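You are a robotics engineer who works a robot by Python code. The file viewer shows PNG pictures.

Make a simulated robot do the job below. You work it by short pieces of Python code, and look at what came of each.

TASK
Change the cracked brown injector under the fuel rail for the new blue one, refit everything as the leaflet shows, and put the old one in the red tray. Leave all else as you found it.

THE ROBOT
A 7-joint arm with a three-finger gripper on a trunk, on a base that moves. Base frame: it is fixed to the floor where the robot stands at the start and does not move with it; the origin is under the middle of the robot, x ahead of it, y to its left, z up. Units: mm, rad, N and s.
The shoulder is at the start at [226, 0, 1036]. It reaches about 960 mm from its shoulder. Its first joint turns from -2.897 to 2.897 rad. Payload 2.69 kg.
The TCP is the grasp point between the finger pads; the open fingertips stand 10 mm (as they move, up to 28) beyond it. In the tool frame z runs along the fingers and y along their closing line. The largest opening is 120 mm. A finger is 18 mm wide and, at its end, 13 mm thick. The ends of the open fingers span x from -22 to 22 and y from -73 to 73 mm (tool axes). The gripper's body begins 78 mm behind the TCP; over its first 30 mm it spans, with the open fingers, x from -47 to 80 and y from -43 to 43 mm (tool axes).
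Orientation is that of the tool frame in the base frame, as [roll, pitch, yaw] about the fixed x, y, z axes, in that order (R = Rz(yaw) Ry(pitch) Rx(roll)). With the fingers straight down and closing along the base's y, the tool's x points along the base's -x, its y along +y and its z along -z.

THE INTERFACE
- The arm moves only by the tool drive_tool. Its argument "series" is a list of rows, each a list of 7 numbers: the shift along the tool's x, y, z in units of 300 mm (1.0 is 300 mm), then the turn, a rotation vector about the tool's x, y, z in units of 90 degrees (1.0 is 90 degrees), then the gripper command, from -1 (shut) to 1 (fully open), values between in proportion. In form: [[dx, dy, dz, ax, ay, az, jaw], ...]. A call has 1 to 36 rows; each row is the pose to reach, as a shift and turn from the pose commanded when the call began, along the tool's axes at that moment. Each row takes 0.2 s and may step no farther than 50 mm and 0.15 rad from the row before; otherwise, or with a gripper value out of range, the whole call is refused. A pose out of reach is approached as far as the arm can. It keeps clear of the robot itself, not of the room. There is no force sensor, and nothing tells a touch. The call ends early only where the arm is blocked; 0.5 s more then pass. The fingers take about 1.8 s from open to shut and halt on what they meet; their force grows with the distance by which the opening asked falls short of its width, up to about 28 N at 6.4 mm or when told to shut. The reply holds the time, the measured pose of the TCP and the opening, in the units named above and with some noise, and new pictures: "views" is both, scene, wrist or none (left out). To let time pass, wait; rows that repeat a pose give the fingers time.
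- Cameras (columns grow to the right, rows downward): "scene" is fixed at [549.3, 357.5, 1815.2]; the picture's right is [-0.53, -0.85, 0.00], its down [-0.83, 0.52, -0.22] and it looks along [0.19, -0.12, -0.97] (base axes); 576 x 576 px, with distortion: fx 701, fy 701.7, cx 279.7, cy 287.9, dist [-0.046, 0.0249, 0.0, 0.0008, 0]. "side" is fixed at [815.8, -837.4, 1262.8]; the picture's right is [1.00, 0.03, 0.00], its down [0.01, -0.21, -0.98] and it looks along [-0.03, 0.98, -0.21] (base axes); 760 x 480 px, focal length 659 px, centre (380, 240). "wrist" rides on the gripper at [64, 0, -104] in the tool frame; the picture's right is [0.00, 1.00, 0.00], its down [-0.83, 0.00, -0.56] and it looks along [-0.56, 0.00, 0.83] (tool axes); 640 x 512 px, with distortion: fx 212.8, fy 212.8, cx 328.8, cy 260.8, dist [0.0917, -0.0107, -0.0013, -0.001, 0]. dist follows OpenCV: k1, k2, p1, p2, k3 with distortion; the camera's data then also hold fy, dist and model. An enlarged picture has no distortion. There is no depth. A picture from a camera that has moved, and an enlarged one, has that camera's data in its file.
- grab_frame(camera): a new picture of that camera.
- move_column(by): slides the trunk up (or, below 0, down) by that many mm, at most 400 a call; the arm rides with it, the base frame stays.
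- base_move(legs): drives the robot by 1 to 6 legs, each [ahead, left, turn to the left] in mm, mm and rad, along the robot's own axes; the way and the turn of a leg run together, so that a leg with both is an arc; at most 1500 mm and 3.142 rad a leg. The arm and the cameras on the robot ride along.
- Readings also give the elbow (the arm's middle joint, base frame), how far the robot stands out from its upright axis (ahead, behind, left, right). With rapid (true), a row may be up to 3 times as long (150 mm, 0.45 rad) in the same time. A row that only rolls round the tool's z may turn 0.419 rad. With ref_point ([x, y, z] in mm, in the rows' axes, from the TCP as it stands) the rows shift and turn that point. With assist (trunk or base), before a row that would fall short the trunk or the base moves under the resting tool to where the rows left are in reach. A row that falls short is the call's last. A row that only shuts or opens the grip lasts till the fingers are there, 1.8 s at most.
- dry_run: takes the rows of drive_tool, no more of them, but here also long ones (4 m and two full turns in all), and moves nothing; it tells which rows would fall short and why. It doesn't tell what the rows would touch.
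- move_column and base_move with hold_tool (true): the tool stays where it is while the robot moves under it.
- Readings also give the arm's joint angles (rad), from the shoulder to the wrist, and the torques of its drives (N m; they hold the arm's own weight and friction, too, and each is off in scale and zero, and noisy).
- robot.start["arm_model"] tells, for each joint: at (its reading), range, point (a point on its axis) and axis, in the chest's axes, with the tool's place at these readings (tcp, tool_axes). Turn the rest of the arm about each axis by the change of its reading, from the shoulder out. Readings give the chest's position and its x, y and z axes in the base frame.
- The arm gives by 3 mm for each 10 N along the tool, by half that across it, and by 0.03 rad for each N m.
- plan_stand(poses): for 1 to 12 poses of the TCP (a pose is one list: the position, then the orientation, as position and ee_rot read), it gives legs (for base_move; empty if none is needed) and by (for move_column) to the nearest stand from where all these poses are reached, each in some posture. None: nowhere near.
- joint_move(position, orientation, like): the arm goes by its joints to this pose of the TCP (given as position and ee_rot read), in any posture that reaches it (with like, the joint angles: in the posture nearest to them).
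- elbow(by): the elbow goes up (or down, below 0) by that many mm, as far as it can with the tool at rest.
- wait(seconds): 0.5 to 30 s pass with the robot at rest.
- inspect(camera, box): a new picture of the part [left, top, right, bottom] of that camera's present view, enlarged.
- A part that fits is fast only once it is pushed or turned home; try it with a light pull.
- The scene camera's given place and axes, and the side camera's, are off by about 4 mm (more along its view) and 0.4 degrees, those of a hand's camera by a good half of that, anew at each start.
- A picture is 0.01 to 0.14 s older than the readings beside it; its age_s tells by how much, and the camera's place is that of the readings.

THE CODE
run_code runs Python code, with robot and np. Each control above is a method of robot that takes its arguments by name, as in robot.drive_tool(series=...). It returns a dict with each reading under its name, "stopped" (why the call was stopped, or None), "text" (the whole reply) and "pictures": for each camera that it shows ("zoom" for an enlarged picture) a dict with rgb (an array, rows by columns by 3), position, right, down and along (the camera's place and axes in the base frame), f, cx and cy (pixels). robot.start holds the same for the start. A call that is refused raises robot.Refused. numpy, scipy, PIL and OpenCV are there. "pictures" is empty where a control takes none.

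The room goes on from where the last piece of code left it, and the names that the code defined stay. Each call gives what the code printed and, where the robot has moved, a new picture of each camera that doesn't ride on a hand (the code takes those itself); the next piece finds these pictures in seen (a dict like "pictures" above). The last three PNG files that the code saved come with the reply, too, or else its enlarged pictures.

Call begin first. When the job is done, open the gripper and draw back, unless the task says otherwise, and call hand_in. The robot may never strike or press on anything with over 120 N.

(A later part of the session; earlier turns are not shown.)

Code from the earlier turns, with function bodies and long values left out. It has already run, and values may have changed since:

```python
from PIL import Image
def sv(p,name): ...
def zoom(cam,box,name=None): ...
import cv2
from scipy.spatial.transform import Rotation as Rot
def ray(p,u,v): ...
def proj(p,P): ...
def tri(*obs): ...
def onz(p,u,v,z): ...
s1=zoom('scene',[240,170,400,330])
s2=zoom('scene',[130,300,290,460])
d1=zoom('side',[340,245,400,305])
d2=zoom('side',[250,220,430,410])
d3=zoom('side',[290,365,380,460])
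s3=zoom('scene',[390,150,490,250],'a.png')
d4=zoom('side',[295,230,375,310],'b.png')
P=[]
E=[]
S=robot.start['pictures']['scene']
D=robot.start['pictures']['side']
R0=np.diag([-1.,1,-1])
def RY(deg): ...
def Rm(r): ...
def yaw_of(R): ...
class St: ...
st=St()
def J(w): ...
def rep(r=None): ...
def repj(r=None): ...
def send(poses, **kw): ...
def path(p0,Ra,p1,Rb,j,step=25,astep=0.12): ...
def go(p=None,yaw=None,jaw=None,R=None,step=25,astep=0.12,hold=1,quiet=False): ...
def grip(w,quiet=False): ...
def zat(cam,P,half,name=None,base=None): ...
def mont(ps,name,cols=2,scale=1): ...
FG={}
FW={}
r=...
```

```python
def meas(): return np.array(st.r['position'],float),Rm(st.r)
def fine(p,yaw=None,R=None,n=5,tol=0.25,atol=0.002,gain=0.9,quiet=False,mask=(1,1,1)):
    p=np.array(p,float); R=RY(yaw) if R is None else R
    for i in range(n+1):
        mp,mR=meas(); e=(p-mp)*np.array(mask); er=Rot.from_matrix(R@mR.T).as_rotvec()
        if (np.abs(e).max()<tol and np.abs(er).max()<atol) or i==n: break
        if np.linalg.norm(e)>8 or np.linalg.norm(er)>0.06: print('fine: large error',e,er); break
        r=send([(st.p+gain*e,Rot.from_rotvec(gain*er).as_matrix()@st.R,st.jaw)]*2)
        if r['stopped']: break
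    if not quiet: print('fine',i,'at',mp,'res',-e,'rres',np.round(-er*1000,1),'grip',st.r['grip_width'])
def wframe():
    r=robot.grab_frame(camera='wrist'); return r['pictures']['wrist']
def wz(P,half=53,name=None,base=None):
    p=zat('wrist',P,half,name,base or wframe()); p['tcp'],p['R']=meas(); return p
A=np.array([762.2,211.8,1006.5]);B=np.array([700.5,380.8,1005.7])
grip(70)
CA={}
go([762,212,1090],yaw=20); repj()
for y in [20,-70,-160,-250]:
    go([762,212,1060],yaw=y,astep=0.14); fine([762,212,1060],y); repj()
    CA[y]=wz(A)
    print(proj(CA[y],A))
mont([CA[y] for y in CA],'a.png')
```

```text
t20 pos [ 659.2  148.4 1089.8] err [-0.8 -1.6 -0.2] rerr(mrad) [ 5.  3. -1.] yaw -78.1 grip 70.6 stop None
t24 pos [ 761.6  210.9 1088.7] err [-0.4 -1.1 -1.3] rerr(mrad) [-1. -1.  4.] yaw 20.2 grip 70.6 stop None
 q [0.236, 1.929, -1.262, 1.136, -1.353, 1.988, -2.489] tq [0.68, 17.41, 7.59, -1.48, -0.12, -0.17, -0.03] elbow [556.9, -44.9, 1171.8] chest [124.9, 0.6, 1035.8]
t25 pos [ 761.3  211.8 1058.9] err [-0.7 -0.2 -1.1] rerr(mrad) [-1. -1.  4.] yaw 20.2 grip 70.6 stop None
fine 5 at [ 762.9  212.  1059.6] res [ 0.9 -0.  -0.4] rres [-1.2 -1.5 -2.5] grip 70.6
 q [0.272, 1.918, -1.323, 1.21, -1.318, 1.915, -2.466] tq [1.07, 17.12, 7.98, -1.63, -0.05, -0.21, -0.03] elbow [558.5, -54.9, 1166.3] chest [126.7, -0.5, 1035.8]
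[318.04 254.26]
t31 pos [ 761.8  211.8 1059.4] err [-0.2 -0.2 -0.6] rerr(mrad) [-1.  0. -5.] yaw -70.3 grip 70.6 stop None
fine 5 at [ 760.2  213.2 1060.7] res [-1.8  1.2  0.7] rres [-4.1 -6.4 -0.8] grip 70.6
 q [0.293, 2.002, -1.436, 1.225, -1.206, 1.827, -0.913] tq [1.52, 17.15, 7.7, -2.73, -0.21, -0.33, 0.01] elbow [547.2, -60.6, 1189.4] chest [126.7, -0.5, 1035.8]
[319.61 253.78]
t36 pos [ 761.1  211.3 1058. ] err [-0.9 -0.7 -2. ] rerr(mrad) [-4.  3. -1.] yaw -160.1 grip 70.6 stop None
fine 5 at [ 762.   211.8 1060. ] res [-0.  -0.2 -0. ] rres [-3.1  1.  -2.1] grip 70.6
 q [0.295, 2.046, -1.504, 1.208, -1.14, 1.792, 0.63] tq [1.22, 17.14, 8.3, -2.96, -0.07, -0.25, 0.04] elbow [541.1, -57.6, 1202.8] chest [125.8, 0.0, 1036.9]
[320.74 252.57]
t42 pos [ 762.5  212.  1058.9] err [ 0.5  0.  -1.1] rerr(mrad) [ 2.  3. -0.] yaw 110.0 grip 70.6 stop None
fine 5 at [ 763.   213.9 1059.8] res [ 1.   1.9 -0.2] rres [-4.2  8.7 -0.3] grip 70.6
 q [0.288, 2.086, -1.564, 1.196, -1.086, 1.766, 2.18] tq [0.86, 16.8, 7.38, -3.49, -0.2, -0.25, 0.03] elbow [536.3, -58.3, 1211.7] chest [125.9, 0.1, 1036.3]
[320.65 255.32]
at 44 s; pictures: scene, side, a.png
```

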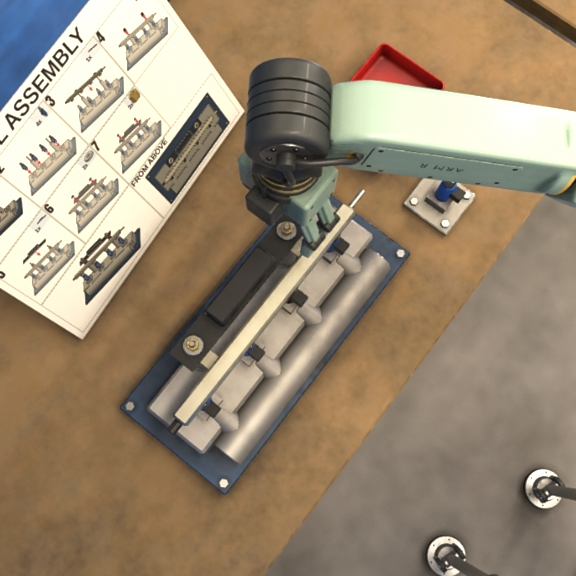

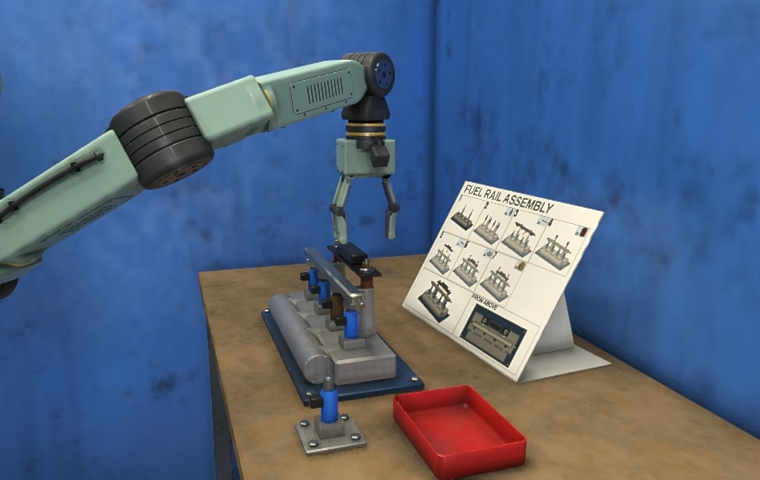

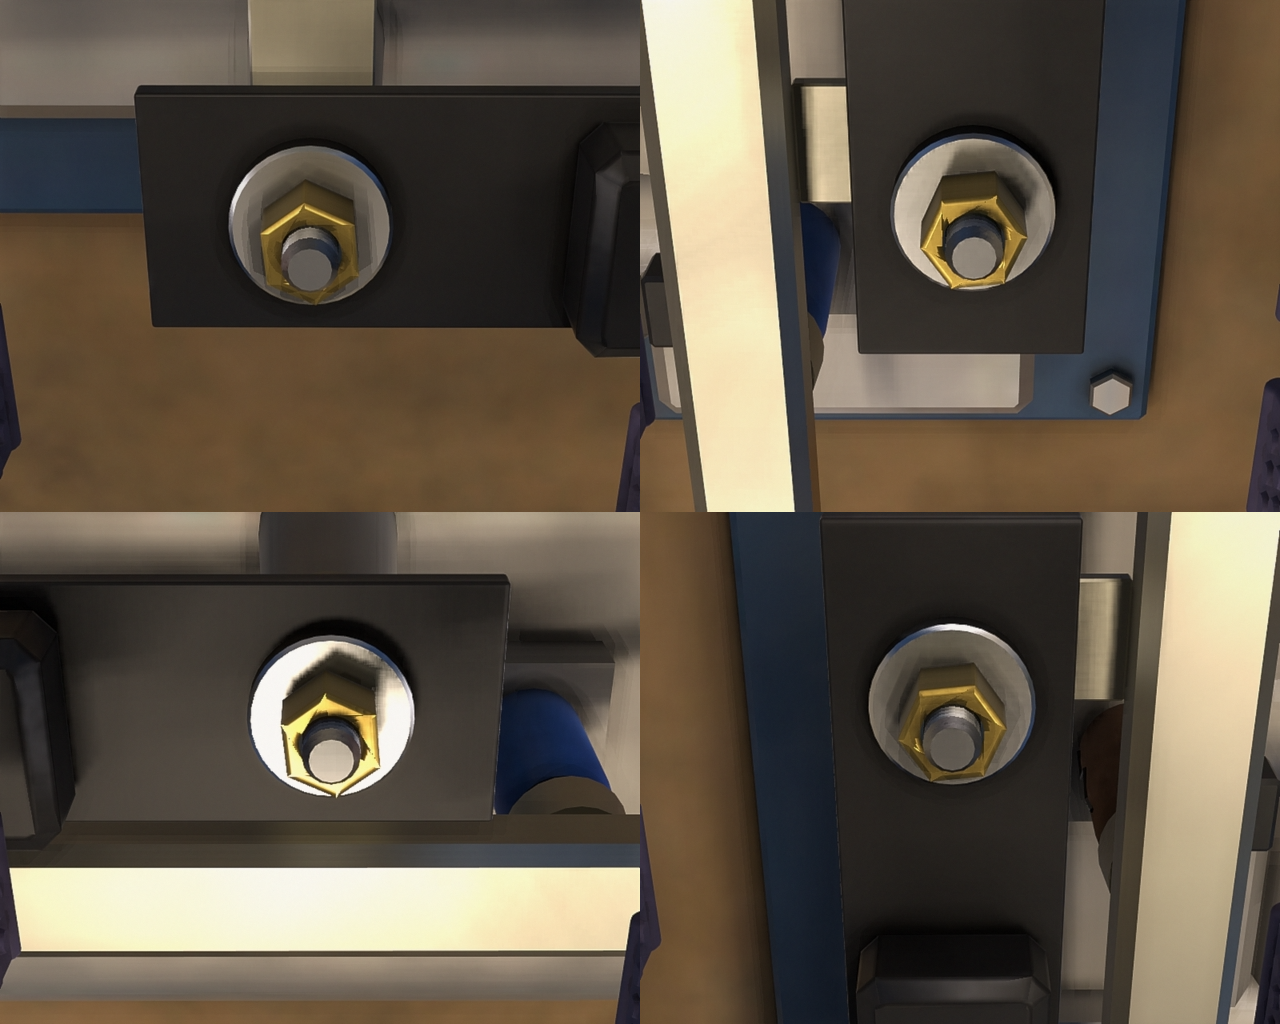

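```python
obsA=[(CA[20],308.5,268),(CA[-70],333.5,258),(CA[-160],331,249.5),(CA[-250],312,236)]
print(tri(*obsA))
CB={}
go([762,212,1065]);
for y in [-250,-160,-70,20]:
    go([700.5,380.8,1060],yaw=y,astep=0.14,hold=2); repj()
    CB[y]=wz(B)
mont([CB[y] for y in [20,-70,-160,-250]],'a.png')
```

```text
(array([ 763.92,  210.91, 1006.18]), [0.67, 0.82, 0.97, 0.99])
t45 pos [ 761.8  212.1 1063.5] err [-0.2  0.1 -1.5] rerr(mrad) [-1.  6.  1.] yaw 110.0 grip 70.6 stop None
t47 pos [ 699.4  382.2 1058.5] err [-1.1  1.4 -1.5] rerr(mrad) [-2.  5. -3.] yaw 109.8 grip 70.6 stop None
 q [-0.115, 2.077, -1.646, 1.028, -1.093, 1.768, 2.395] tq [1.05, 18.38, 7.41, -3.44, 0.01, -0.23, 0.03] elbow [538.5, 69.2, 1207.9] chest [125.9, -0.1, 1036.3]
t50 pos [ 699.4  382.4 1059. ] err [-1.1  1.6 -1. ] rerr(mrad) [-2.  1.  1.] yaw -159.9 grip 70.6 stop None
 q [-0.115, 1.998, -1.504, 1.028, -1.227, 1.843, 0.853] tq [1.03, 18.62, 7.28, -2.33, -0.08, -0.18, 0.02] elbow [545.6, 69.8, 1185.1] chest [125.9, 0.1, 1036.3]
t53 pos [ 699.6  382.5 1058.9] err [-0.9  1.7 -1.1] rerr(mrad) [ 1.  1. -1.] yaw -70.0 grip 70.6 stop None
 q [-0.12, 1.941, -1.403, 1.03, -1.325, 1.895, -0.698] tq [1.22, 18.89, 7.53, -1.66, -0.08, -0.19, 0.06] elbow [554.6, 76.3, 1171.1] chest [125.9, 0.2, 1036.3]
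t56 pos [ 700.9  380.8 1058.8] err [ 0.4  0.  -1.2] rerr(mrad) [-3. -3. -2.] yaw 19.9 grip 70.6 stop None
 q [-0.131, 1.901, -1.337, 1.028, -1.398, 1.936, -2.258] tq [1.21, 18.61, 7.31, -0.98, 0.0, -0.21, -0.02] elbow [559.6, 78.6, 1160.3] chest [125.9, 0.1, 1036.3]
at 56 s; pictures: scene, side, a.png
```

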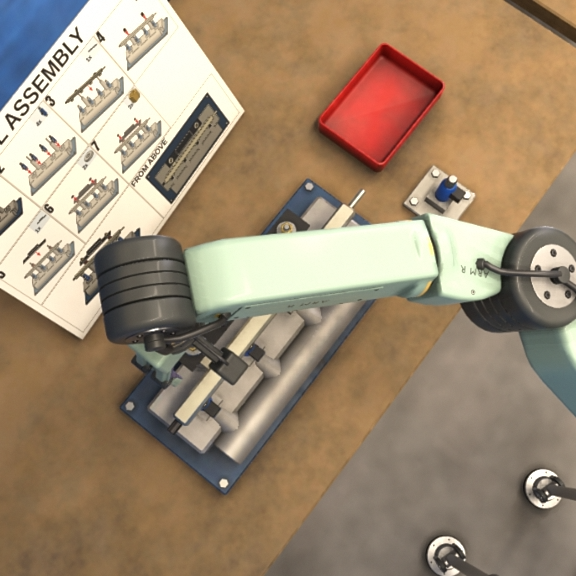

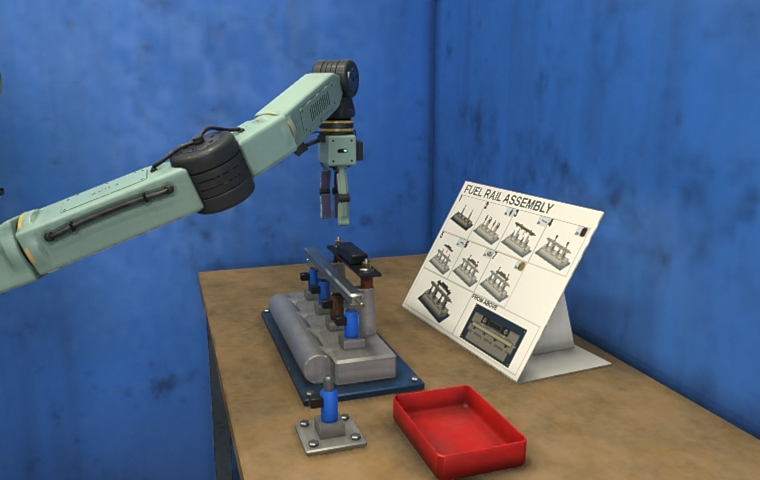

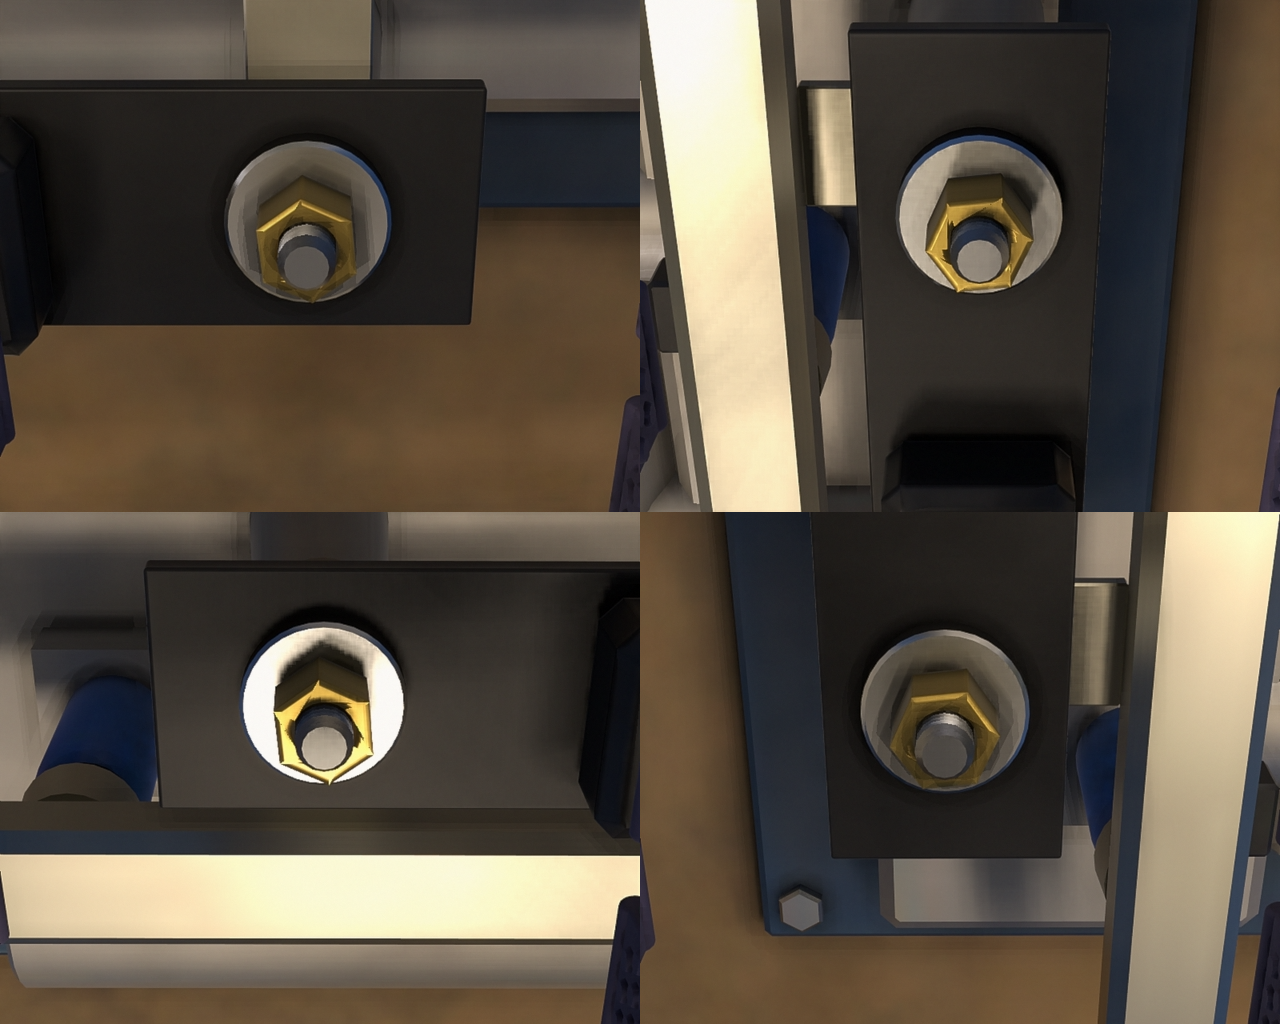

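```python
obsB=[(CB[20],306.5,265),(CB[-70],340,261),(CB[-160],324,236),(CB[-250],304,243)]
print(tri(*obsB))
A=tri(*obsA)[0];B=tri(*obsB)[0]
def crop(p,P,half=40,k=4):
    u,v=proj(p,P);u0,v0=int(round(u))-half,int(round(v))-half
    im=cv2.copyMakeBorder(np.asarray(p['rgb']),400,400,400,400,cv2.BORDER_CONSTANT)
    c=im[v0+400:v0+400+2*half,u0+400:u0+400+2*half]
    c=cv2.resize(c,None,fx=k,fy=k,interpolation=cv2.INTER_CUBIC)
    return c,(u0,v0,k)
def uncrop(m,x,y): return (m[0]+(x+0.5)/m[2]-0.5, m[1]+(y+0.5)/m[2]-0.5)
feat=dict(A=A,B=B,b1=np.array([843,120,838.]),N=np.array([727,-37,910.]))
for n,(u,v) in dict(b2=(401,254),b3=(223.5,483),b4=(129,406)).items(): feat[n]=onz(S,u,v,838)+[3,0,0]
print(feat)
grip(120)
V=[]
for p,y,fs in [([720,300,1110],20,['A','B','b2','b3']),([720,300,1110],-70,['A','B','b1','b2']),([720,300,1090],-160,['A','B','b1','b4']),([700,80,1060],-160,['A','N','b1','b2']),([700,20,1000],-70,['N','b2']),([700,20,1000],10,['N','b2'])]:
    if p[2]<1050: go([p[0],p[1],st.p[2]],quiet=True)
    go(p,yaw=y,astep=0.14,hold=2); b=wframe()
    for f in fs:
        V.append((f,wz(feat[f],base=b)))
cs=[crop(p,feat[f]) for f,p in V]
mont([c for c,m in cs],'a.png',cols=4)
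print([f for f,p in V])
```

```text
(array([ 703.02,  380.78, 1005.18]), [0.49, 0.34, 0.75, 0.1])
{'A': array([ 763.92,  210.91, 1006.18]), 'B': array([ 703.02,  380.78, 1005.18]), 'b1': array([843., 120., 838.]), 'N': array([727., -37., 910.]), 'b2': array([690.55,  63.48, 838.  ]), 'b3': array([553.04, 446.58, 838.  ]), 'b4': array([710.27, 504.25, 838.  ])}
t57 pos [ 700.9  380.7 1058.7] err [ 0.4 -0.1 -1.3] rerr(mrad) [-1. -2.  2.] yaw 20.1 grip 119.6 stop None
t59 pos [ 721.2  301.  1108.6] err [ 1.2  1.  -1.4] rerr(mrad) [-1. -2.  2.] yaw 20.1 grip 119.6 stop None
t61 pos [ 721.3  301.2 1108.2] err [ 1.3  1.2 -1.8] rerr(mrad) [-0.  1. -6.] yaw -70.3 grip 119.6 stop None
t64 pos [ 720.2  299.8 1088.6] err [ 0.2 -0.2 -1.4] rerr(mrad) [-6.  3. -7.] yaw -160.4 grip 119.6 stop None
t67 pos [ 700.4   81.  1058.9] err [ 0.4  1.  -1.1] rerr(mrad) [-2.  0. -0.] yaw -160.0 grip 119.6 stop None
t71 pos [699.5  20.9 998.9] err [-0.5  0.9 -1.1] rerr(mrad) [0. 3. 5.] yaw -69.7 grip 119.6 stop None
t74 pos [700.1  21.9 998.8] err [ 0.1  1.9 -1.2] rerr(mrad) [-1. -0.  7.] yaw 10.4 grip 119.6 stop None
['A', 'B', 'b2', 'b3', 'A', 'B', 'b1', 'b2', 'A', 'B', 'b1', 'b4', 'A', 'N', 'b1', 'b2', 'N', 'b2', 'N', 'b2']
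at 74 s; pictures: scene, side, a.png
```

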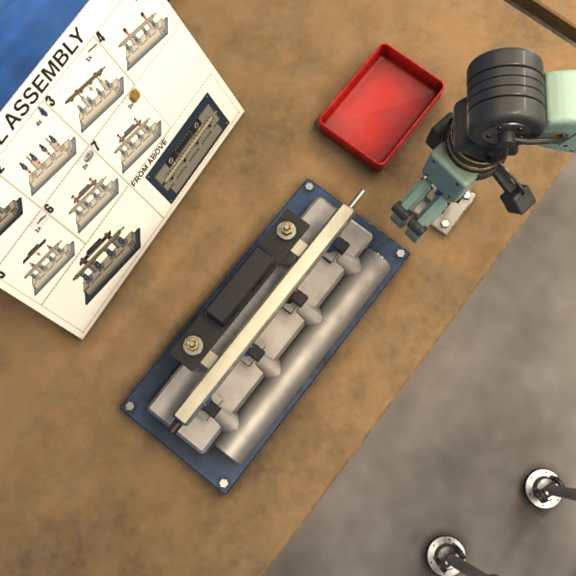

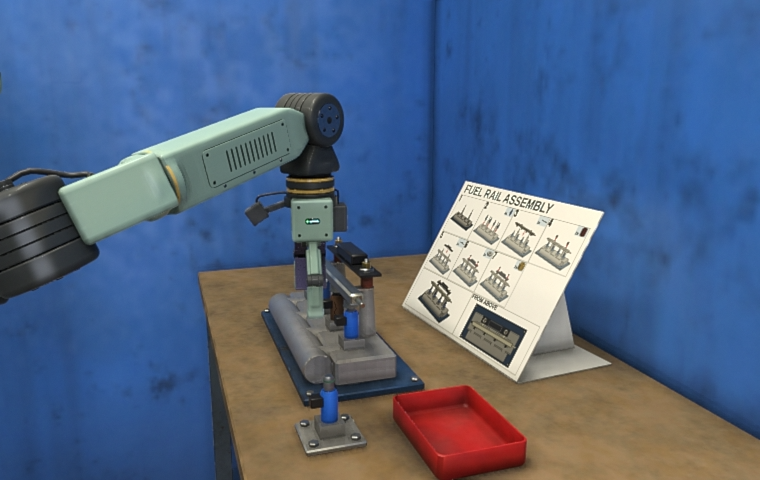

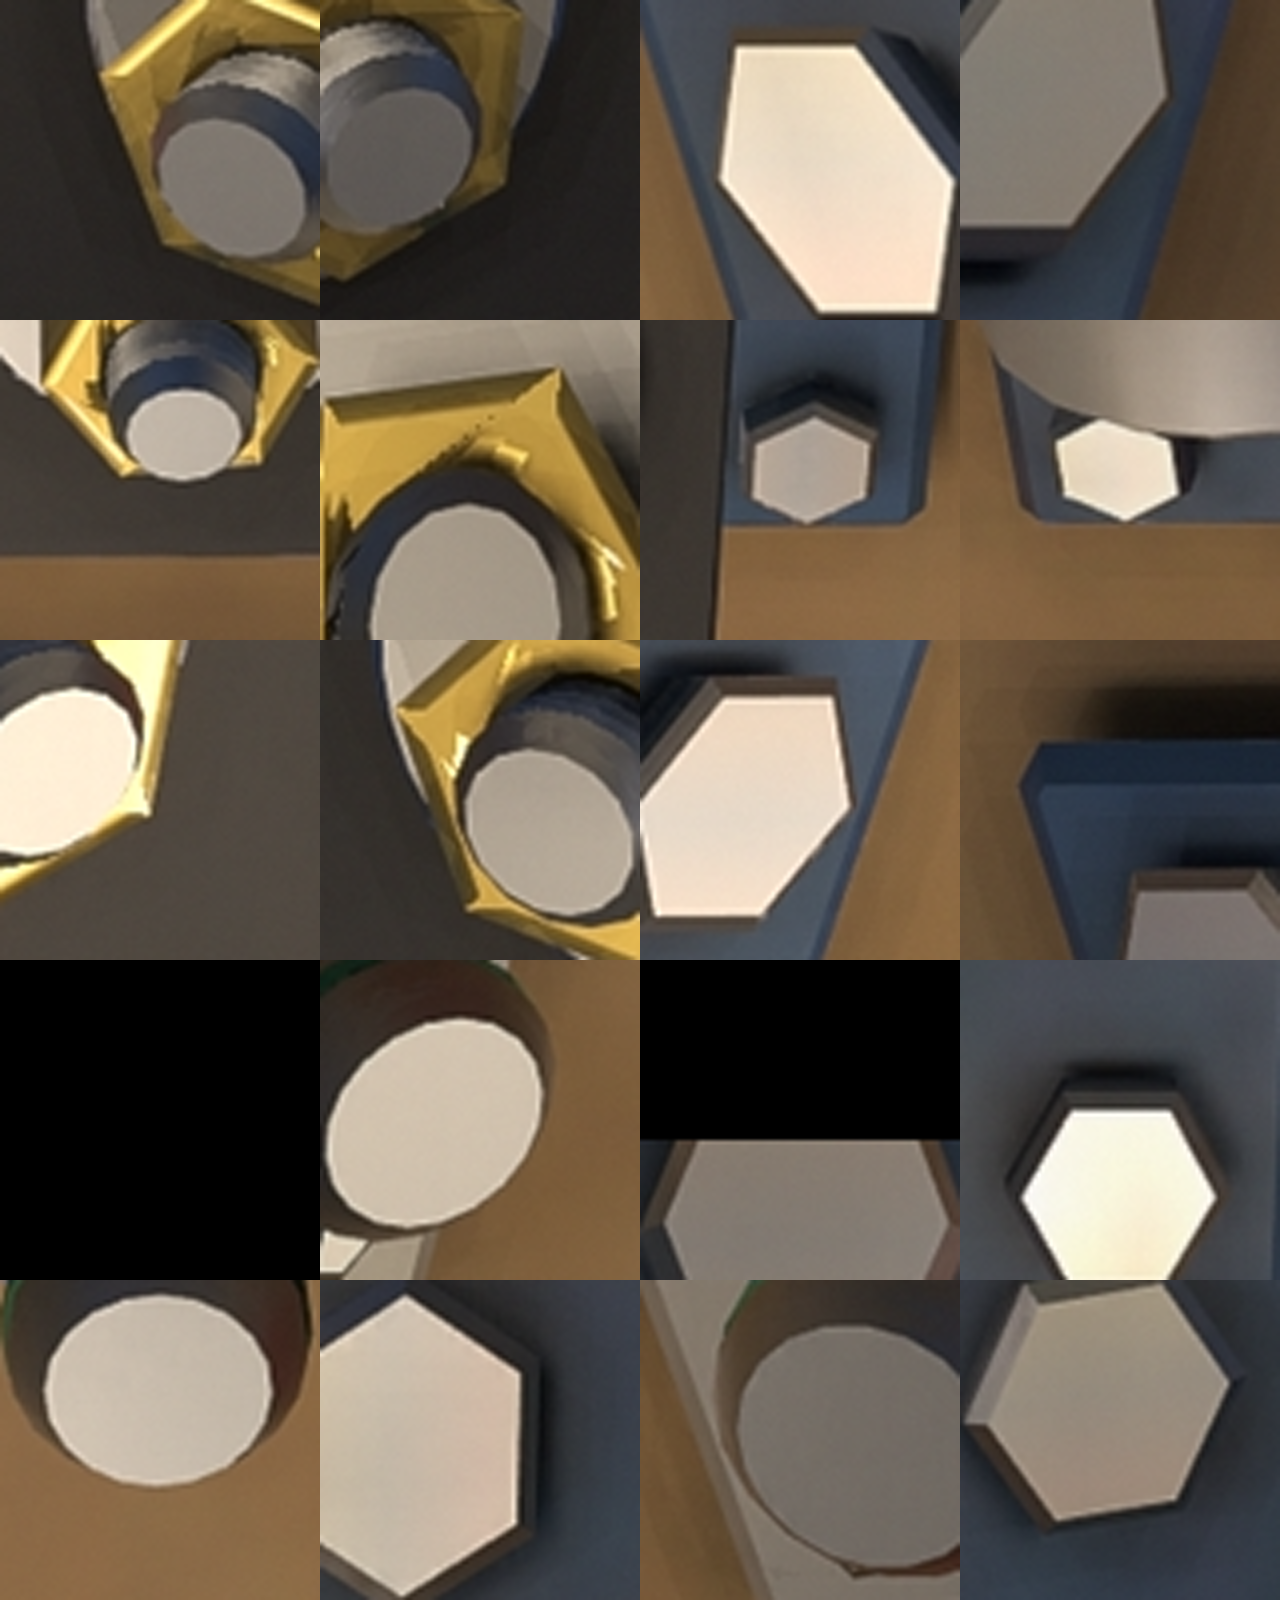

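```python
def blob(p,u,v,tol=3,rng=22):
    im=cv2.GaussianBlur(np.ascontiguousarray(np.asarray(p['rgb']).astype('uint8')),(3,3),0.7)
    m=np.zeros((im.shape[0]+2,im.shape[1]+2),np.uint8)
    cv2.floodFill(im.copy(),m,(int(round(u)),int(round(v))),(0,0,0),(rng,)*3,(rng,)*3,4|cv2.FLOODFILL_MASK_ONLY|cv2.FLOODFILL_FIXED_RANGE|(1<<8))
    m=m[1:-1,1:-1]; m=cv2.morphologyEx(m,cv2.MORPH_OPEN,np.ones((5,5),np.uint8))
    ys,xs=np.nonzero(m)
    return xs.mean(),ys.mean(),m
seeds={0:(232,188),1:(80,158),2:(195,178),3:(110,110),4:(184,115),5:(145,285),6:(170,148),7:(158,150),8:(45,130),9:(228,190),10:(105,165),11:(270,300),13:(113,163),15:(158,237),16:(158,110),17:(85,165),18:(220,165),19:(148,123)}
OB=[];vis=[]
allv=[(V[i][0],V[i][1],*uncrop(cs[i][1],*s)) for i,s in seeds.items()]+[('A',)+o for o in obsA]+[('B',)+o for o in obsB]
for f,p,u,v in allv:
    x,y,m=blob(p,u,v,rng=14)
    im=np.asarray(p['rgb']).copy(); c,_=cv2.findContours(m,cv2.RETR_EXTERNAL,cv2.CHAIN_APPROX_NONE); cv2.drawContours(im,c,-1,(255,0,0),1)
    im=cv2.copyMakeBorder(im,100,100,100,100,cv2.BORDER_CONSTANT)
    vis.append(cv2.resize(im[int(v)+40:int(v)+160,int(u)+40:int(u)+160],None,fx=1.5,fy=1.5))
    print(len(OB),f,round(u,1),round(v,1),round(x-u,1),round(y-v,1),m.sum()); OB.append([f,p,x,y,u,v])
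mont(vis,'a.png',cols=7)
```

```text
0 A 331.6 264.6 0.0 -0.3 905
1 B 305.6 255.1 -1.9 -0.9 1044
2 b2 325.4 253.1 -1.8 -4.6 2269
3 b3 311.1 237.1 -5.0 -4.2 2783
4 A 327.6 243.4 -0.2 -0.2 445
5 B 311.9 278.9 -0.1 4.7 2085
6 b1 324.1 254.6 0.8 0.5 486
7 b2 314.1 251.1 -0.3 -0.4 462
8 A 298.9 248.1 1.7 0.5 1186
9 B 329.6 263.1 0.4 0.6 1229
10 b1 314.9 255.9 -0.3 -0.8 1977
11 b4 340.1 286.6 -1.0 14.8 2135
12 N 311.9 253.4 0.2 -0.1 2001
13 b2 317.1 266.9 1.1 -0.3 1249
14 N 322.1 242.1 -0.1 0.1 1981
15 b2 298.9 249.9 -0.5 0.8 2945
16 N 329.6 257.9 1.6 0.2 2938
17 b2 316.6 238.4 -0.4 -0.5 2411
18 A 308.5 268 -0.1 0.9 1458
19 A 333.5 258 0.2 -0.3 1335
20 A 331 249.5 -1.0 -0.8 990
21 A 312 236 -1.1 -1.2 1634
22 B 306.5 265 -0.5 2.2 1461
23 B 340 261 -1.2 -0.4 1357
24 B 324 236 -0.6 1.1 919
25 B 304 243 -3.0 -3.9 2001
at 74 s; pictures: a.png
```

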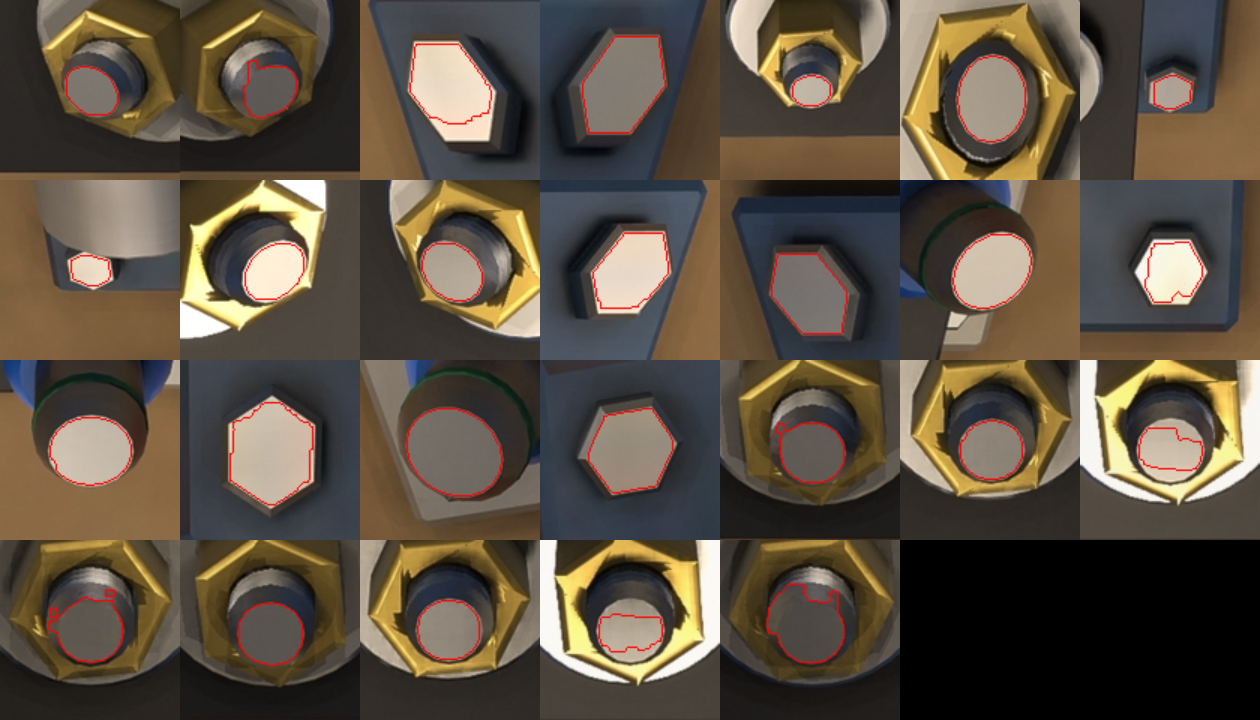

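```python
from scipy.optimize import least_squares
man={1,2,13,18,20,21,24,25}
OBS=[(o[0],'wrist',o[1],*(o[4:6] if i in man else o[2:4])) for i,o in enumerate(OB)]
s4=zoom('scene',[360,215,456,311]); s5=zoom('scene',[175,435,271,531]); s6=zoom('scene',[82,358,178,454])
dd=zoom('side',[250,290,430,410])
fix=[('A','scene',s1,168,205),('B','scene',s2,224,156),('b1','scene',s1,248,61),('N','scene',s3,361,167),('A','side',d1,352,111),('A','side',d4,570,174),('B','side',d4,402,43),('b1','side',d2,568,399),('N','side',d3,349,52),('b2','side',d3,255,137)]
for f,p in (('b2',s4),('b3',s5),('b4',s6)):
    u,v=proj(p,feat[f]-[3,0,0]); x,y,m=blob(p,u,v,rng=30); print(f,u,v,x,y,m.sum()); fix.append((f,'scene',p,x,y))
OBS+=fix
def corr(p,cam,X=None):
    X=CAL[cam] if X is None else X
    M=np.stack([p['right'],p['down'],p['along']],1)
    U_,_,Vt=np.linalg.svd(M);M=U_@Vt
    q=dict(p); q['position']=np.array(p['position'])+M@X[:3]
    M2=M@Rot.from_rotvec(X[3:6]*1e-3).as_matrix()
    q['right'],q['down'],q['along']=M2.T
    return q
names=list(feat)
def res(x,show=False):
    C=dict(wrist=x[:6],scene=x[6:12],side=x[12:18]);out=[]
    for f,cam,p,u,v in OBS:
        P=x[18+3*names.index(f):][:3]; q=corr(p,cam,C[cam]); o,d=ray(q,u,v)
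        w=P-o; e=w-d*(w@d); e2=np.array([e@q['right'],e@np.cross(d,q['right'])])
        if show: print(f,cam,e2)
        out+=list(e2/0.3)
    out+=list(x[:3]/2)+list(x[3:6]/4)+list(x[6:9]/4)+list(x[9:12]/7)+list(x[12:15]/4)+list(x[15:18]/7)
    return np.array(out)
x0=np.concatenate([np.zeros(18)]+[feat[n] for n in names])
sol=least_squares(res,x0,loss='soft_l1'); x=sol.x; res(x,True)
CAL=dict(wrist=x[:6],scene=x[6:12],side=x[12:18]); print(CAL)
F={n:x[18+3*i:][:3] for i,n in enumerate(names)}; print(F); print(np.linalg.norm(F['A']-F['B']))
```

```text
b2 245.58293463625455 234.38197860459996 242.50511247443762 229.12951601908657 1467
b3 291.80501769149095 286.90561259069284 292.5151685393258 287.42640449438204 1780
b4 283.20233341080154 287.2359646193232 287.38879159369526 287.63631056625803 1713
A wrist [0.35 0.03]
B wrist [ 0.84 -0.05]
b2 wrist [0.46 0.14]
b3 wrist [0.01 0.02]
A wrist [-0.24  0.19]
B wrist [-0.23 -0.61]
b1 wrist [-0.15 -0.4 ]
b2 wrist [-0.    0.32]
A wrist [0.61 0.22]
B wrist [0.32 0.01]
b1 wrist [0.08 0.08]
b4 wrist [-0.05 -0.08]
N wrist [-0.6  -0.07]
b2 wrist [-0.45 -0.4 ]
N wrist [0.14 0.74]
b2 wrist [0.02 1.08]
N wrist [-0.22 -0.03]
b2 wrist [-0.01 -0.38]
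A wrist [ 0.05 -0.44]
A wrist [-0.11  0.21]
A wrist [-0.07 -1.61]
A wrist [-0.69  0.96]
B wrist [0.19 0.02]
B wrist [0.03 0.16]
B wrist [ 1.1  -0.05]
B wrist [-0.15 -0.21]
A scene [ 0.01 -0.03]
B scene [-0.14  0.01]
b1 scene [ 0.08 -0.04]
N scene [-0.09  0.16]
A side [0.16 0.19]
A side [-0.11 -0.01]
B side [-0.03  0.01]
b1 side [ 0.38 -0.11]
N side [-0.08  0.01]
b2 side [-0.22 -0.07]
b2 scene [ 0.01 -0.09]
b3 scene [0.02 0.01]
b4 scene [0.08 0.02]
{'wrist': array([ 0.43, -1.28, -2.38, -1.09, -3.78,  6.02]), 'scene': array([-2.11,  0.65,  5.91, -0.85,  3.78,  0.59]), 'side': array([-1.12, -0.98, -1.18, -4.7 ,  5.39, -1.43])}
{'A': array([ 764.34,  211.21, 1001.43]), 'B': array([ 703.29,  380.44, 1001.19]), 'b1': array([843.27, 119.7 , 834.27]), 'N': array([726.48, -36.46, 906.26]), 'b2': array([687.46,  62.77, 834.99]), 'b3': array([549.07, 445.47, 831.27]), 'b4': array([705.21, 501.44, 835.82])}
179.90388060087434
at 74 s; pictures: 138_zoom.png, 139_zoom.png, 140_zoom.png
```

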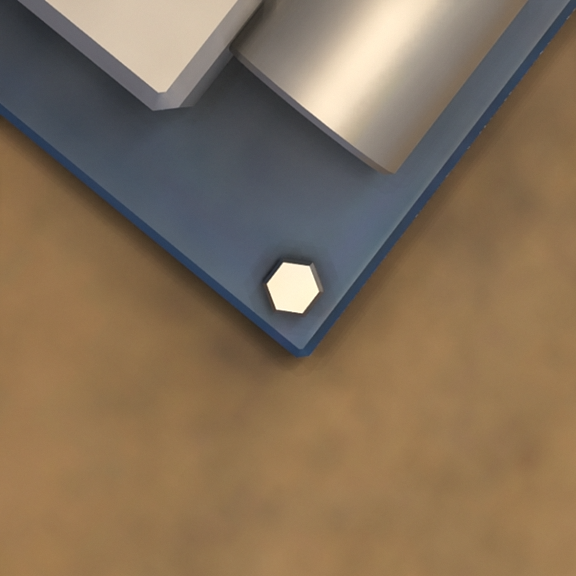

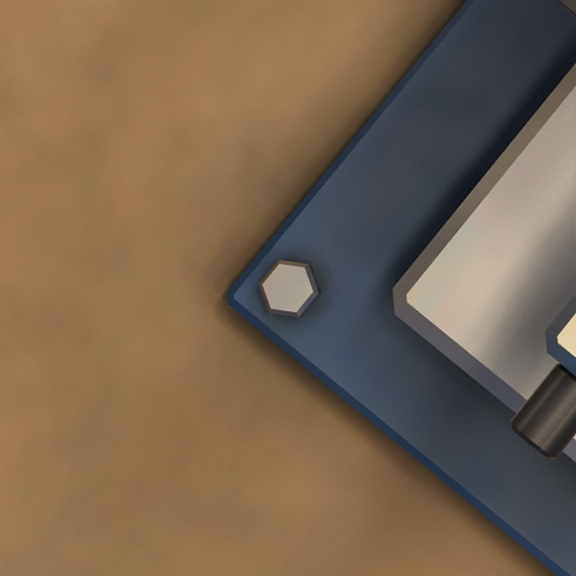

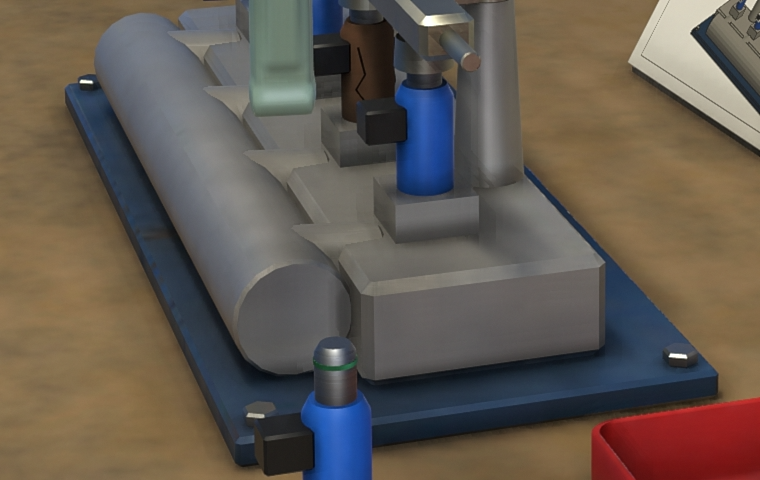

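```python
for f,cam,p,u,v in OBS:
    if cam=='wrist':
        M=np.stack([p['right'],p['down'],p['along']],1); T=p['R'].T@M
        M0=np.array([[0,1,0],[-0.8313,0,-0.5559],[-0.5559,0,0.8313]]).T
        print(f,p['R'].T@(p['position']-p['tcp']),np.round(Rot.from_matrix(M0.T@T).as_rotvec()*1000,1),round(p['f']),p['age_s'])
for i in range(3):
    b=wframe(); print(b['position'],b['right'].tolist())
r=robot.grab_frame(camera='wrist'); print(r.keys())
```

```text
A [  63.9    -0.78 -103.73] [ 0.7  1.5 -3. ] 1308 0.101
B [  63.9    -0.78 -103.73] [ 0.7  1.5 -3. ] 1306 0.101
b2 [  63.9    -0.78 -103.73] [ 0.7  1.5 -3. ] 1415 0.101
b3 [  63.9    -0.78 -103.73] [ 0.7  1.5 -3. ] 1412 0.101
A [  63.16   -0.   -103.4 ] [ 1.7  2.5 -5.7] 1287 0.107
B [  63.16   -0.   -103.4 ] [ 1.7  2.5 -5.7] 1337 0.107
b1 [  63.16   -0.   -103.4 ] [ 1.7  2.5 -5.7] 1287 0.107
b2 [  63.16   -0.   -103.4 ] [ 1.7  2.5 -5.7] 1286 0.107
A [  64.84   -1.52 -103.83] [ 0.5  2.6 -7.1] 1315 0.096
B [  64.84   -1.52 -103.83] [ 0.5  2.6 -7.1] 1313 0.096
b1 [  64.84   -1.52 -103.83] [ 0.5  2.6 -7.1] 1362 0.096
b4 [  64.84   -1.52 -103.83] [ 0.5  2.6 -7.1] 1367 0.096
N [  63.61   -0.06 -103.96] [ 2.   1.9 -5.5] 1310 0.104
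b2 [  63.61   -0.06 -103.96] [ 2.   1.9 -5.5] 1296 0.104
N [  63.94    0.09 -104.84] [ 1.5  3.5 -3.6] 1292 0.106
b2 [  63.94    0.09 -104.84] [ 1.5  3.5 -3.6] 1308 0.106
N [  62.8    -0.43 -103.8 ] [ 2.  -0.  -3.1] 1302 0.095
b2 [  62.8    -0.43 -103.8 ] [ 2.  -0.  -3.1] 1305 0.095
A [  63.88    0.19 -106.06] [ 0.   5.6 -4.6] 1293 0.098
A [  63.51    0.24 -103.08] [ 1.6  5.3 -4.2] 1292 0.111
A [  62.81    0.09 -103.63] [-0.3  2.8 -4.3] 1293 0.107
A [  64.85    1.44 -102.73] [ 2.   0.6 -3.3] 1293 0.104
B [  62.89    0.09 -103.63] [ 0.2  3.4 -3.3] 1293 0.095
B [  62.62    0.93 -103.44] [-0.6  4.8 -2. ] 1292 0.106
B [  65.47    0.19 -104.23] [ 0.2  2.5 -4. ] 1292 0.083
B [  64.6    -1.13 -103.21] [ 0.8  0.7 -8.5] 1293 0.111
[ 638.4   10.2 1102.6] [-0.1831, 0.9831, -0.0023]
[ 638.4   10.2 1102.6] [-0.1831, 0.9831, -0.0023]
[ 638.4   10.2 1102.6] [-0.1831, 0.9831, -0.0023]
dict_keys(['stopped', 'text', 'taken', 'pictures'])
at 74 s; pictures: none, as the robot has not moved
```

```python
cmds=[([720,300,1110],20)]*4+[([720,300,1110],-70)]*4+[([720,300,1090],-160)]*4+[([700,80,1060],-160)]*2+[([700,20,1000],-70)]*2+[([700,20,1000],10)]*2+[None]*4+[([700.5,380.8,1060],y) for y in (20,-70,-160,-250)]
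def mk(p,tcp,R):
    q=dict(p); q['position']=tcp+R@np.array([64,0,-104.]); M=R@M0; q['right'],q['down'],q['along']=M.T; return q
OBS0=list(OBS)
for mode in ['stated','tcp','cmd','tcp_all']:
    OBS=[]
    for i,(f,cam,p,u,v) in enumerate(OBS0):
        if cam=='wrist':
            if cmds[i] is None and mode!='tcp_all': continue
            if mode in('tcp','tcp_all'): p=mk(p,p['tcp'],p['R'])
            if mode=='cmd': p=mk(p,np.array(cmds[i][0],float),RY(cmds[i][1]))
        OBS.append((f,cam,p,u,v))
    sol=least_squares(res,x0); x=sol.x; nw=sum(o[1]=='wrist' for o in OBS)
    print(mode,'rms',np.sqrt(np.mean((res(x)[:2*nw]*0.3)**2)),x[:6],x[6:12],x[12:18],x[18:24])
res(x,True);
```

```text
stated rms 0.36086028296845535 [ 0.86 -1.3  -2.23 -1.12 -4.7   5.22] [-2.76  0.6   6.25 -0.95  4.37  0.27] [-0.91 -1.78 -0.78 -5.36  5.25 -1.29] [ 764.4   211.52 1001.5   703.32  380.46 1001.09]
tcp rms 0.5431254388696095 [ 0.92 -0.94 -2.92 -0.76 -4.51 -0.24] [-2.9   2.14  6.03  0.47  5.06  0.61] [-0.62 -3.14 -0.64 -5.72  4.34 -0.9 ] [ 763.83  211.37 1002.66  702.37  380.44 1001.83]
cmd rms 0.4097508655975095 [ 0.47 -0.67 -0.99  2.26 -1.71  0.26] [ 0.6   0.55  3.75 -1.01  1.79 -1.33] [-1.06 -0.97 -4.97 -3.58  4.68 -4.04] [ 763.65  210.86 1002.56  702.27  379.49 1002.62]
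tcp_all rms 0.5283698805582814 [ 1.33 -1.05 -2.75 -0.74 -5.46 -0.99] [-2.63  1.46  6.01 -0.3   4.77  0.37] [ 0.17 -2.68  0.02 -5.69  3.76  0.2 ] [ 764.02  211.18 1002.24  702.39  380.44 1001.55]
A wrist [-0.15 -0.46]
B wrist [ 0.49 -0.63]
b2 wrist [ 1.04 -0.59]
b3 wrist [-0.02 -0.05]
A wrist [-0.41  0.33]
B wrist [-1.13 -0.3 ]
b1 wrist [-0.16 -0.22]
b2 wrist [0.56 0.19]
A wrist [-0.47 -0.3 ]
B wrist [-1.12  0.06]
b1 wrist [-0.22 -0.22]
b4 wrist [-0.04 -0.06]
N wrist [-0.8   0.29]
b2 wrist [-0.34  0.19]
N wrist [0.28 0.72]
b2 wrist [0.34 0.71]
N wrist [-0.42  0.23]
b2 wrist [-0.23  0.09]
A wrist [0.72 0.38]
A wrist [0.21 0.17]
A wrist [-0.11 -0.07]
A wrist [ 0.71 -0.34]
B wrist [0.69 0.15]
B wrist [0.5  1.09]
B wrist [ 0.9  -0.52]
B wrist [-0.98 -0.86]
A scene [-0.08 -0.37]
B scene [-0.05  0.35]
b1 scene [ 0.43 -0.08]
N scene [-0.39  0.26]
A side [0.35 0.1 ]
A side [ 0.07 -0.1 ]
B side [-0.25  0.24]
b1 side [ 0.26 -0.21]
N side [-0.17  0.23]
b2 side [-0.25 -0.27]
b2 scene [ 0.04 -0.13]
b3 scene [-0.05 -0.02]
b4 scene [0.07 0.01]
at 74 s; pictures: none, as the robot has not moved
```

```python
OBS=[]
for i,(f,cam,p,u,v) in enumerate(OBS0):
    if cam=='wrist':
        if cmds[i] is None: p=mk(p,p['tcp']+[0,-0.5,1.2],p['R'])
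        else:
            cp,cR=np.array(cmds[i][0],float),RY(cmds[i][1])
            Rr=Rot.from_rotvec(0.35*Rot.from_matrix(p['R']@cR.T).as_rotvec()).as_matrix()@cR
            p=mk(p,0.65*cp+0.35*(p['tcp']+[0,-0.5,1.2]),Rr)
    OBS.append((f,cam,p,u,v))
sol=least_squares(res,x0); x=sol.x; nw=26
print('rms',np.sqrt(np.mean((res(x)[:2*nw]*0.3)**2)))
CAL=dict(wrist=x[:6],scene=x[6:12],side=x[12:18]); print(CAL)
F={n:x[18+3*i:][:3] for i,n in enumerate(names)}; print(F)
A,B=F['A'],F['B']; U=(B-A);U[2]=0;print(np.linalg.norm(U));U/=np.linalg.norm(U); W=np.array([U[1],-U[0],0]); Z=np.array([0,0,1.]); TH=np.degrees(np.arctan2(W[1],W[0])); print(TH)
def loc(P): d=np.array(P)-A; return np.array([d@U,d@W,P[2]])
def wor(u,w,z): q=A+u*U+w*W; q[2]=z; return q
def cs_(p): return corr(p,'side')
def cc_(p): return corr(p,'scene')
def onax(p,u,v,P,r=0):
    # hit the vertical plane through P (moved r toward the camera) facing the camera: lateral offset, z
    o,d=ray(p,u,v); n=np.array(P)-o;n[2]=0;n/=np.linalg.norm(n)
    t=((np.array(P)-r*n-o)@n)/(d@n); X=o+t*d
    return round(float((X-P)@np.array([n[1],-n[0],0])),2),round(float(X[2]),2)
q=cs_(d1)
for n,u,v,r_ in [('stud top',352,111,0),('nut top front',353,143,7),('nut bot front',353,192,7),('washer top front',353,201,11),('washer bot front',353,221,11),('spacer bot front',353,345,10),('tab bot front',353,365,12),('washL',296,195,0),('washR',412,195,0),('spL',305,300,0),('spR',404,300,0),('studL',334,125,0),('studR',372,125,0)]:
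    print(n,onax(q,u,v,A,r_))
print('finger tip',onax(cs_(FG[30][0]),1037-760,414,np.array([660,150,1090])-20*RY(-78)[:,1],5))
T=lambda s,u,v,d,u2,v2:(lambda t:(loc(t[0]),t[1]))(tri((cc_(s),u,v),(cs_(d),u2,v2)))
print('br corner far',T(s1,171,139,d1,473,232)); print('br corner near',T(s1,250,201,d1,305,247)); print('br corner B',T(s2,227,255,d4,331,94))
print('rail top corners',T(s1,373,123,d1,316,389),T(s1,406,147,d1,232,392))
print('pipe',T(s1,442,73,d4,546,452))
print('block top',T(s1,80,280,d1,349,69),T(s1,119,311,d1,244,76))
```

```text
rms 0.3206568689082407
{'wrist': array([ 1.01, -1.36, -1.15,  0.62, -3.57, -0.63]), 'scene': array([-0.28,  0.36,  4.59, -1.24,  2.72, -0.91]), 'side': array([-0.22, -1.95, -3.38, -4.94,  4.09, -2.03])}
{'A': array([ 763.94,  210.71, 1002.25]), 'B': array([ 702.33,  379.68, 1001.85]), 'b1': array([843.06, 119.28, 834.77]), 'N': array([726.17, -37.1 , 906.61]), 'b2': array([687.06,  61.97, 835.69]), 'b3': array([547.93, 444.7 , 832.25]), 'b4': array([704.25, 501.16, 836.3 ])}
179.85171622407216
20.03134081634272
stud top (-0.26, 1002.39)
nut top front (-0.07, 997.4)
nut bot front (-0.08, 987.04)
washer top front (-0.08, 986.21)
washer bot front (-0.09, 981.98)
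spacer bot front (-0.13, 955.33)
tab bot front (-0.14, 951.65)
washL (-11.83, 984.57)
washR (12.08, 984.51)
spL (-10.05, 962.08)
spR (10.45, 962.02)
studL (-3.97, 999.43)
studR (3.85, 999.41)
finger tip (-3.4, 1058.84)
br corner far (array([-24.97,  17.55, 981.66]), [0.11, 0.11])
br corner near (array([-24.01, -17.68, 981.26]), [0.04, 0.04])
br corner B (array([203.78, -17.53, 981.39]), [0.29, 0.29])
rail top corners (array([-77.36, -31.97, 968.31]), [0.44, 0.44]) (array([-76.78, -47.52, 969.22]), [0.53, 0.53])
pipe (array([-109.99,  -39.94,  960.67]), [0.44, 0.44])
block top (array([  38.01,    8.93, 1001.39]), [1.88, 1.88]) (array([  39.35,  -10.92, 1001.74]), [1.08, 1.08])
at 74 s; pictures: none, as the robot has not moved
```

```python
def camw(p):
    # wrist picture with the pose taken from the commanded pose
    return corr(mk(p,p['cp'],p['cR']),'wrist')
def wz(P,half=53,name=None,base=None):
    p=zat('wrist',P,half,name,base or wframe()); p['tcp'],p['R']=meas(); p['cp'],p['cR']=st.p.copy(),st.R.copy(); return p
def sz(P,half=45,name=None): return zat('side',P,half,name,base=cs_(D))
def cz(P,half=48,name=None): return zat('scene',P,half,name,base=cc_(S))
TIP=31.
go([700,20,1080],quiet=True); go([A[0],A[1],1080],yaw=-94,jaw=J(26)); grip(26)
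go([A[0],A[1],1040],hold=2); repj()
a=sz(A+[0,0,5],name='a.png'); b=wz(A,name='b.png')
print(proj(camw(b),A), proj(cs_(a),st.p-[0,0,TIP]),proj(cs_(a),A))
```

```text
t79 pos [ 764.6  212.1 1078.4] err [ 0.66  1.39 -1.6 ] rerr(mrad) [-4.  4. -2.] yaw -94.1 grip 25.7 stop None
t79 pos [ 764.5  211.8 1078.4] err [ 0.56  1.09 -1.6 ] rerr(mrad) [-4.  4.  0.] yaw -94.0 grip 25.7 stop None
t80 pos [ 764.   210.8 1039.7] err [ 0.06  0.09 -0.3 ] rerr(mrad) [-4.  4.  0.] yaw -94.0 grip 25.7 stop None
 q [0.309, 2.021, -1.518, 1.246, -1.154, 1.759, -0.511] tq [0.99, 17.11, 8.42, -3.75, -0.04, -0.16, -0.06] elbow [543.2, -65.4, 1193.9] chest [125.9, -0.4, 1035.8]
[314.8  259.44] [377.09 231.27] [377.14 264.97]
at 80 s; pictures: scene, side, a.png, b.png
```

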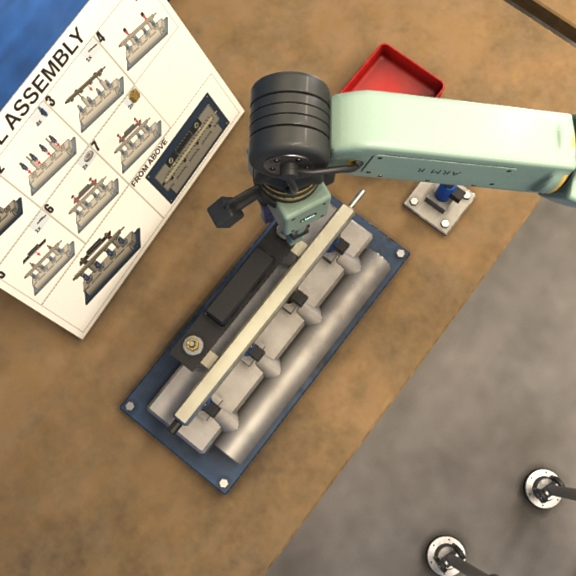

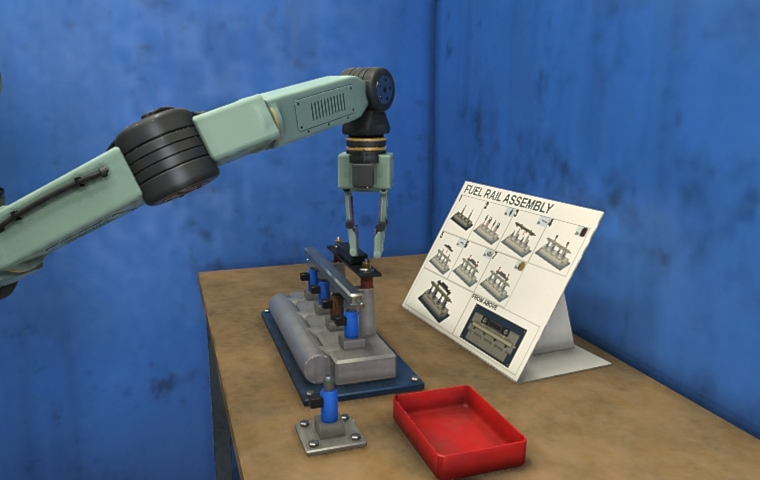

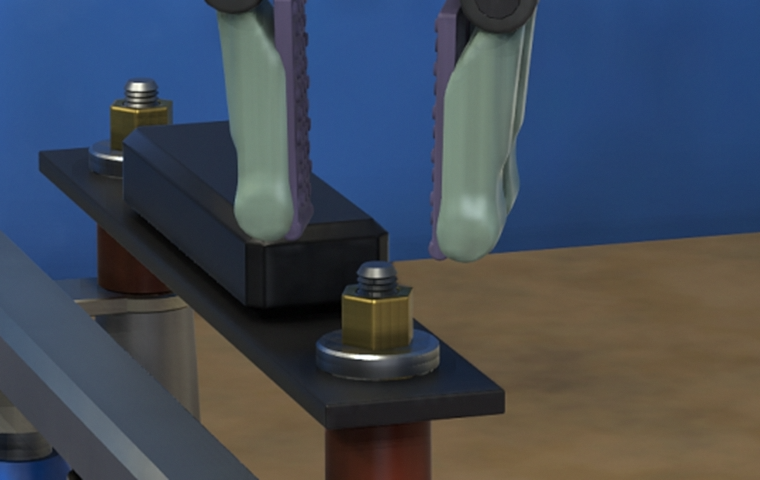

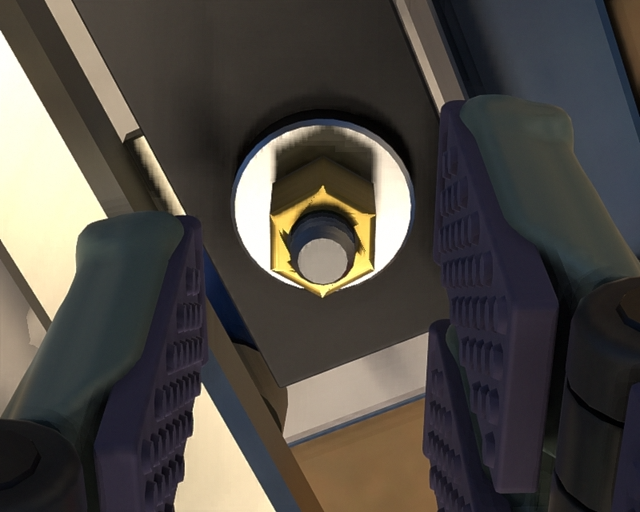

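```python
TIP=31.5
go([A[0]+0.3,A[1],988+TIP],hold=2,step=10); repj()
a=sz(A+[0,0,-5]); b=wz(A)
grip(0); repj()
a2=sz(A+[0,0,-5]); b2=wz(A)
mont([a,a2],'a.png'); mont([b,b2],'b.png')
print(proj(camw(b),A))
```

```text
t81 pos [ 764.7  211.1 1017.9] err [ 0.46  0.39 -1.6 ] rerr(mrad) [-4.  4.  0.] yaw -94.0 grip 25.7 stop None
 q [0.318, 1.997, -1.531, 1.283, -1.168, 1.728, -0.496] tq [0.83, 17.17, 8.55, -3.18, -0.09, -0.24, -0.02] elbow [545.3, -70.7, 1183.8] chest [126.0, -0.4, 1035.8]
t83 pos [ 763.9  210.5 1017.7] err [-0.34 -0.21 -1.8 ] rerr(mrad) [-4.  6. -2.] yaw -94.1 grip 12.1 stop None
 q [0.319, 1.997, -1.531, 1.283, -1.168, 1.73, -0.496] tq [1.19, 17.4, 8.74, -3.74, -0.49, -0.87, -0.05] elbow [545.3, -70.7, 1183.8] chest [125.9, -0.5, 1035.8]
[310.91 257.81]
at 83 s; pictures: scene, side, a.png, b.png
```

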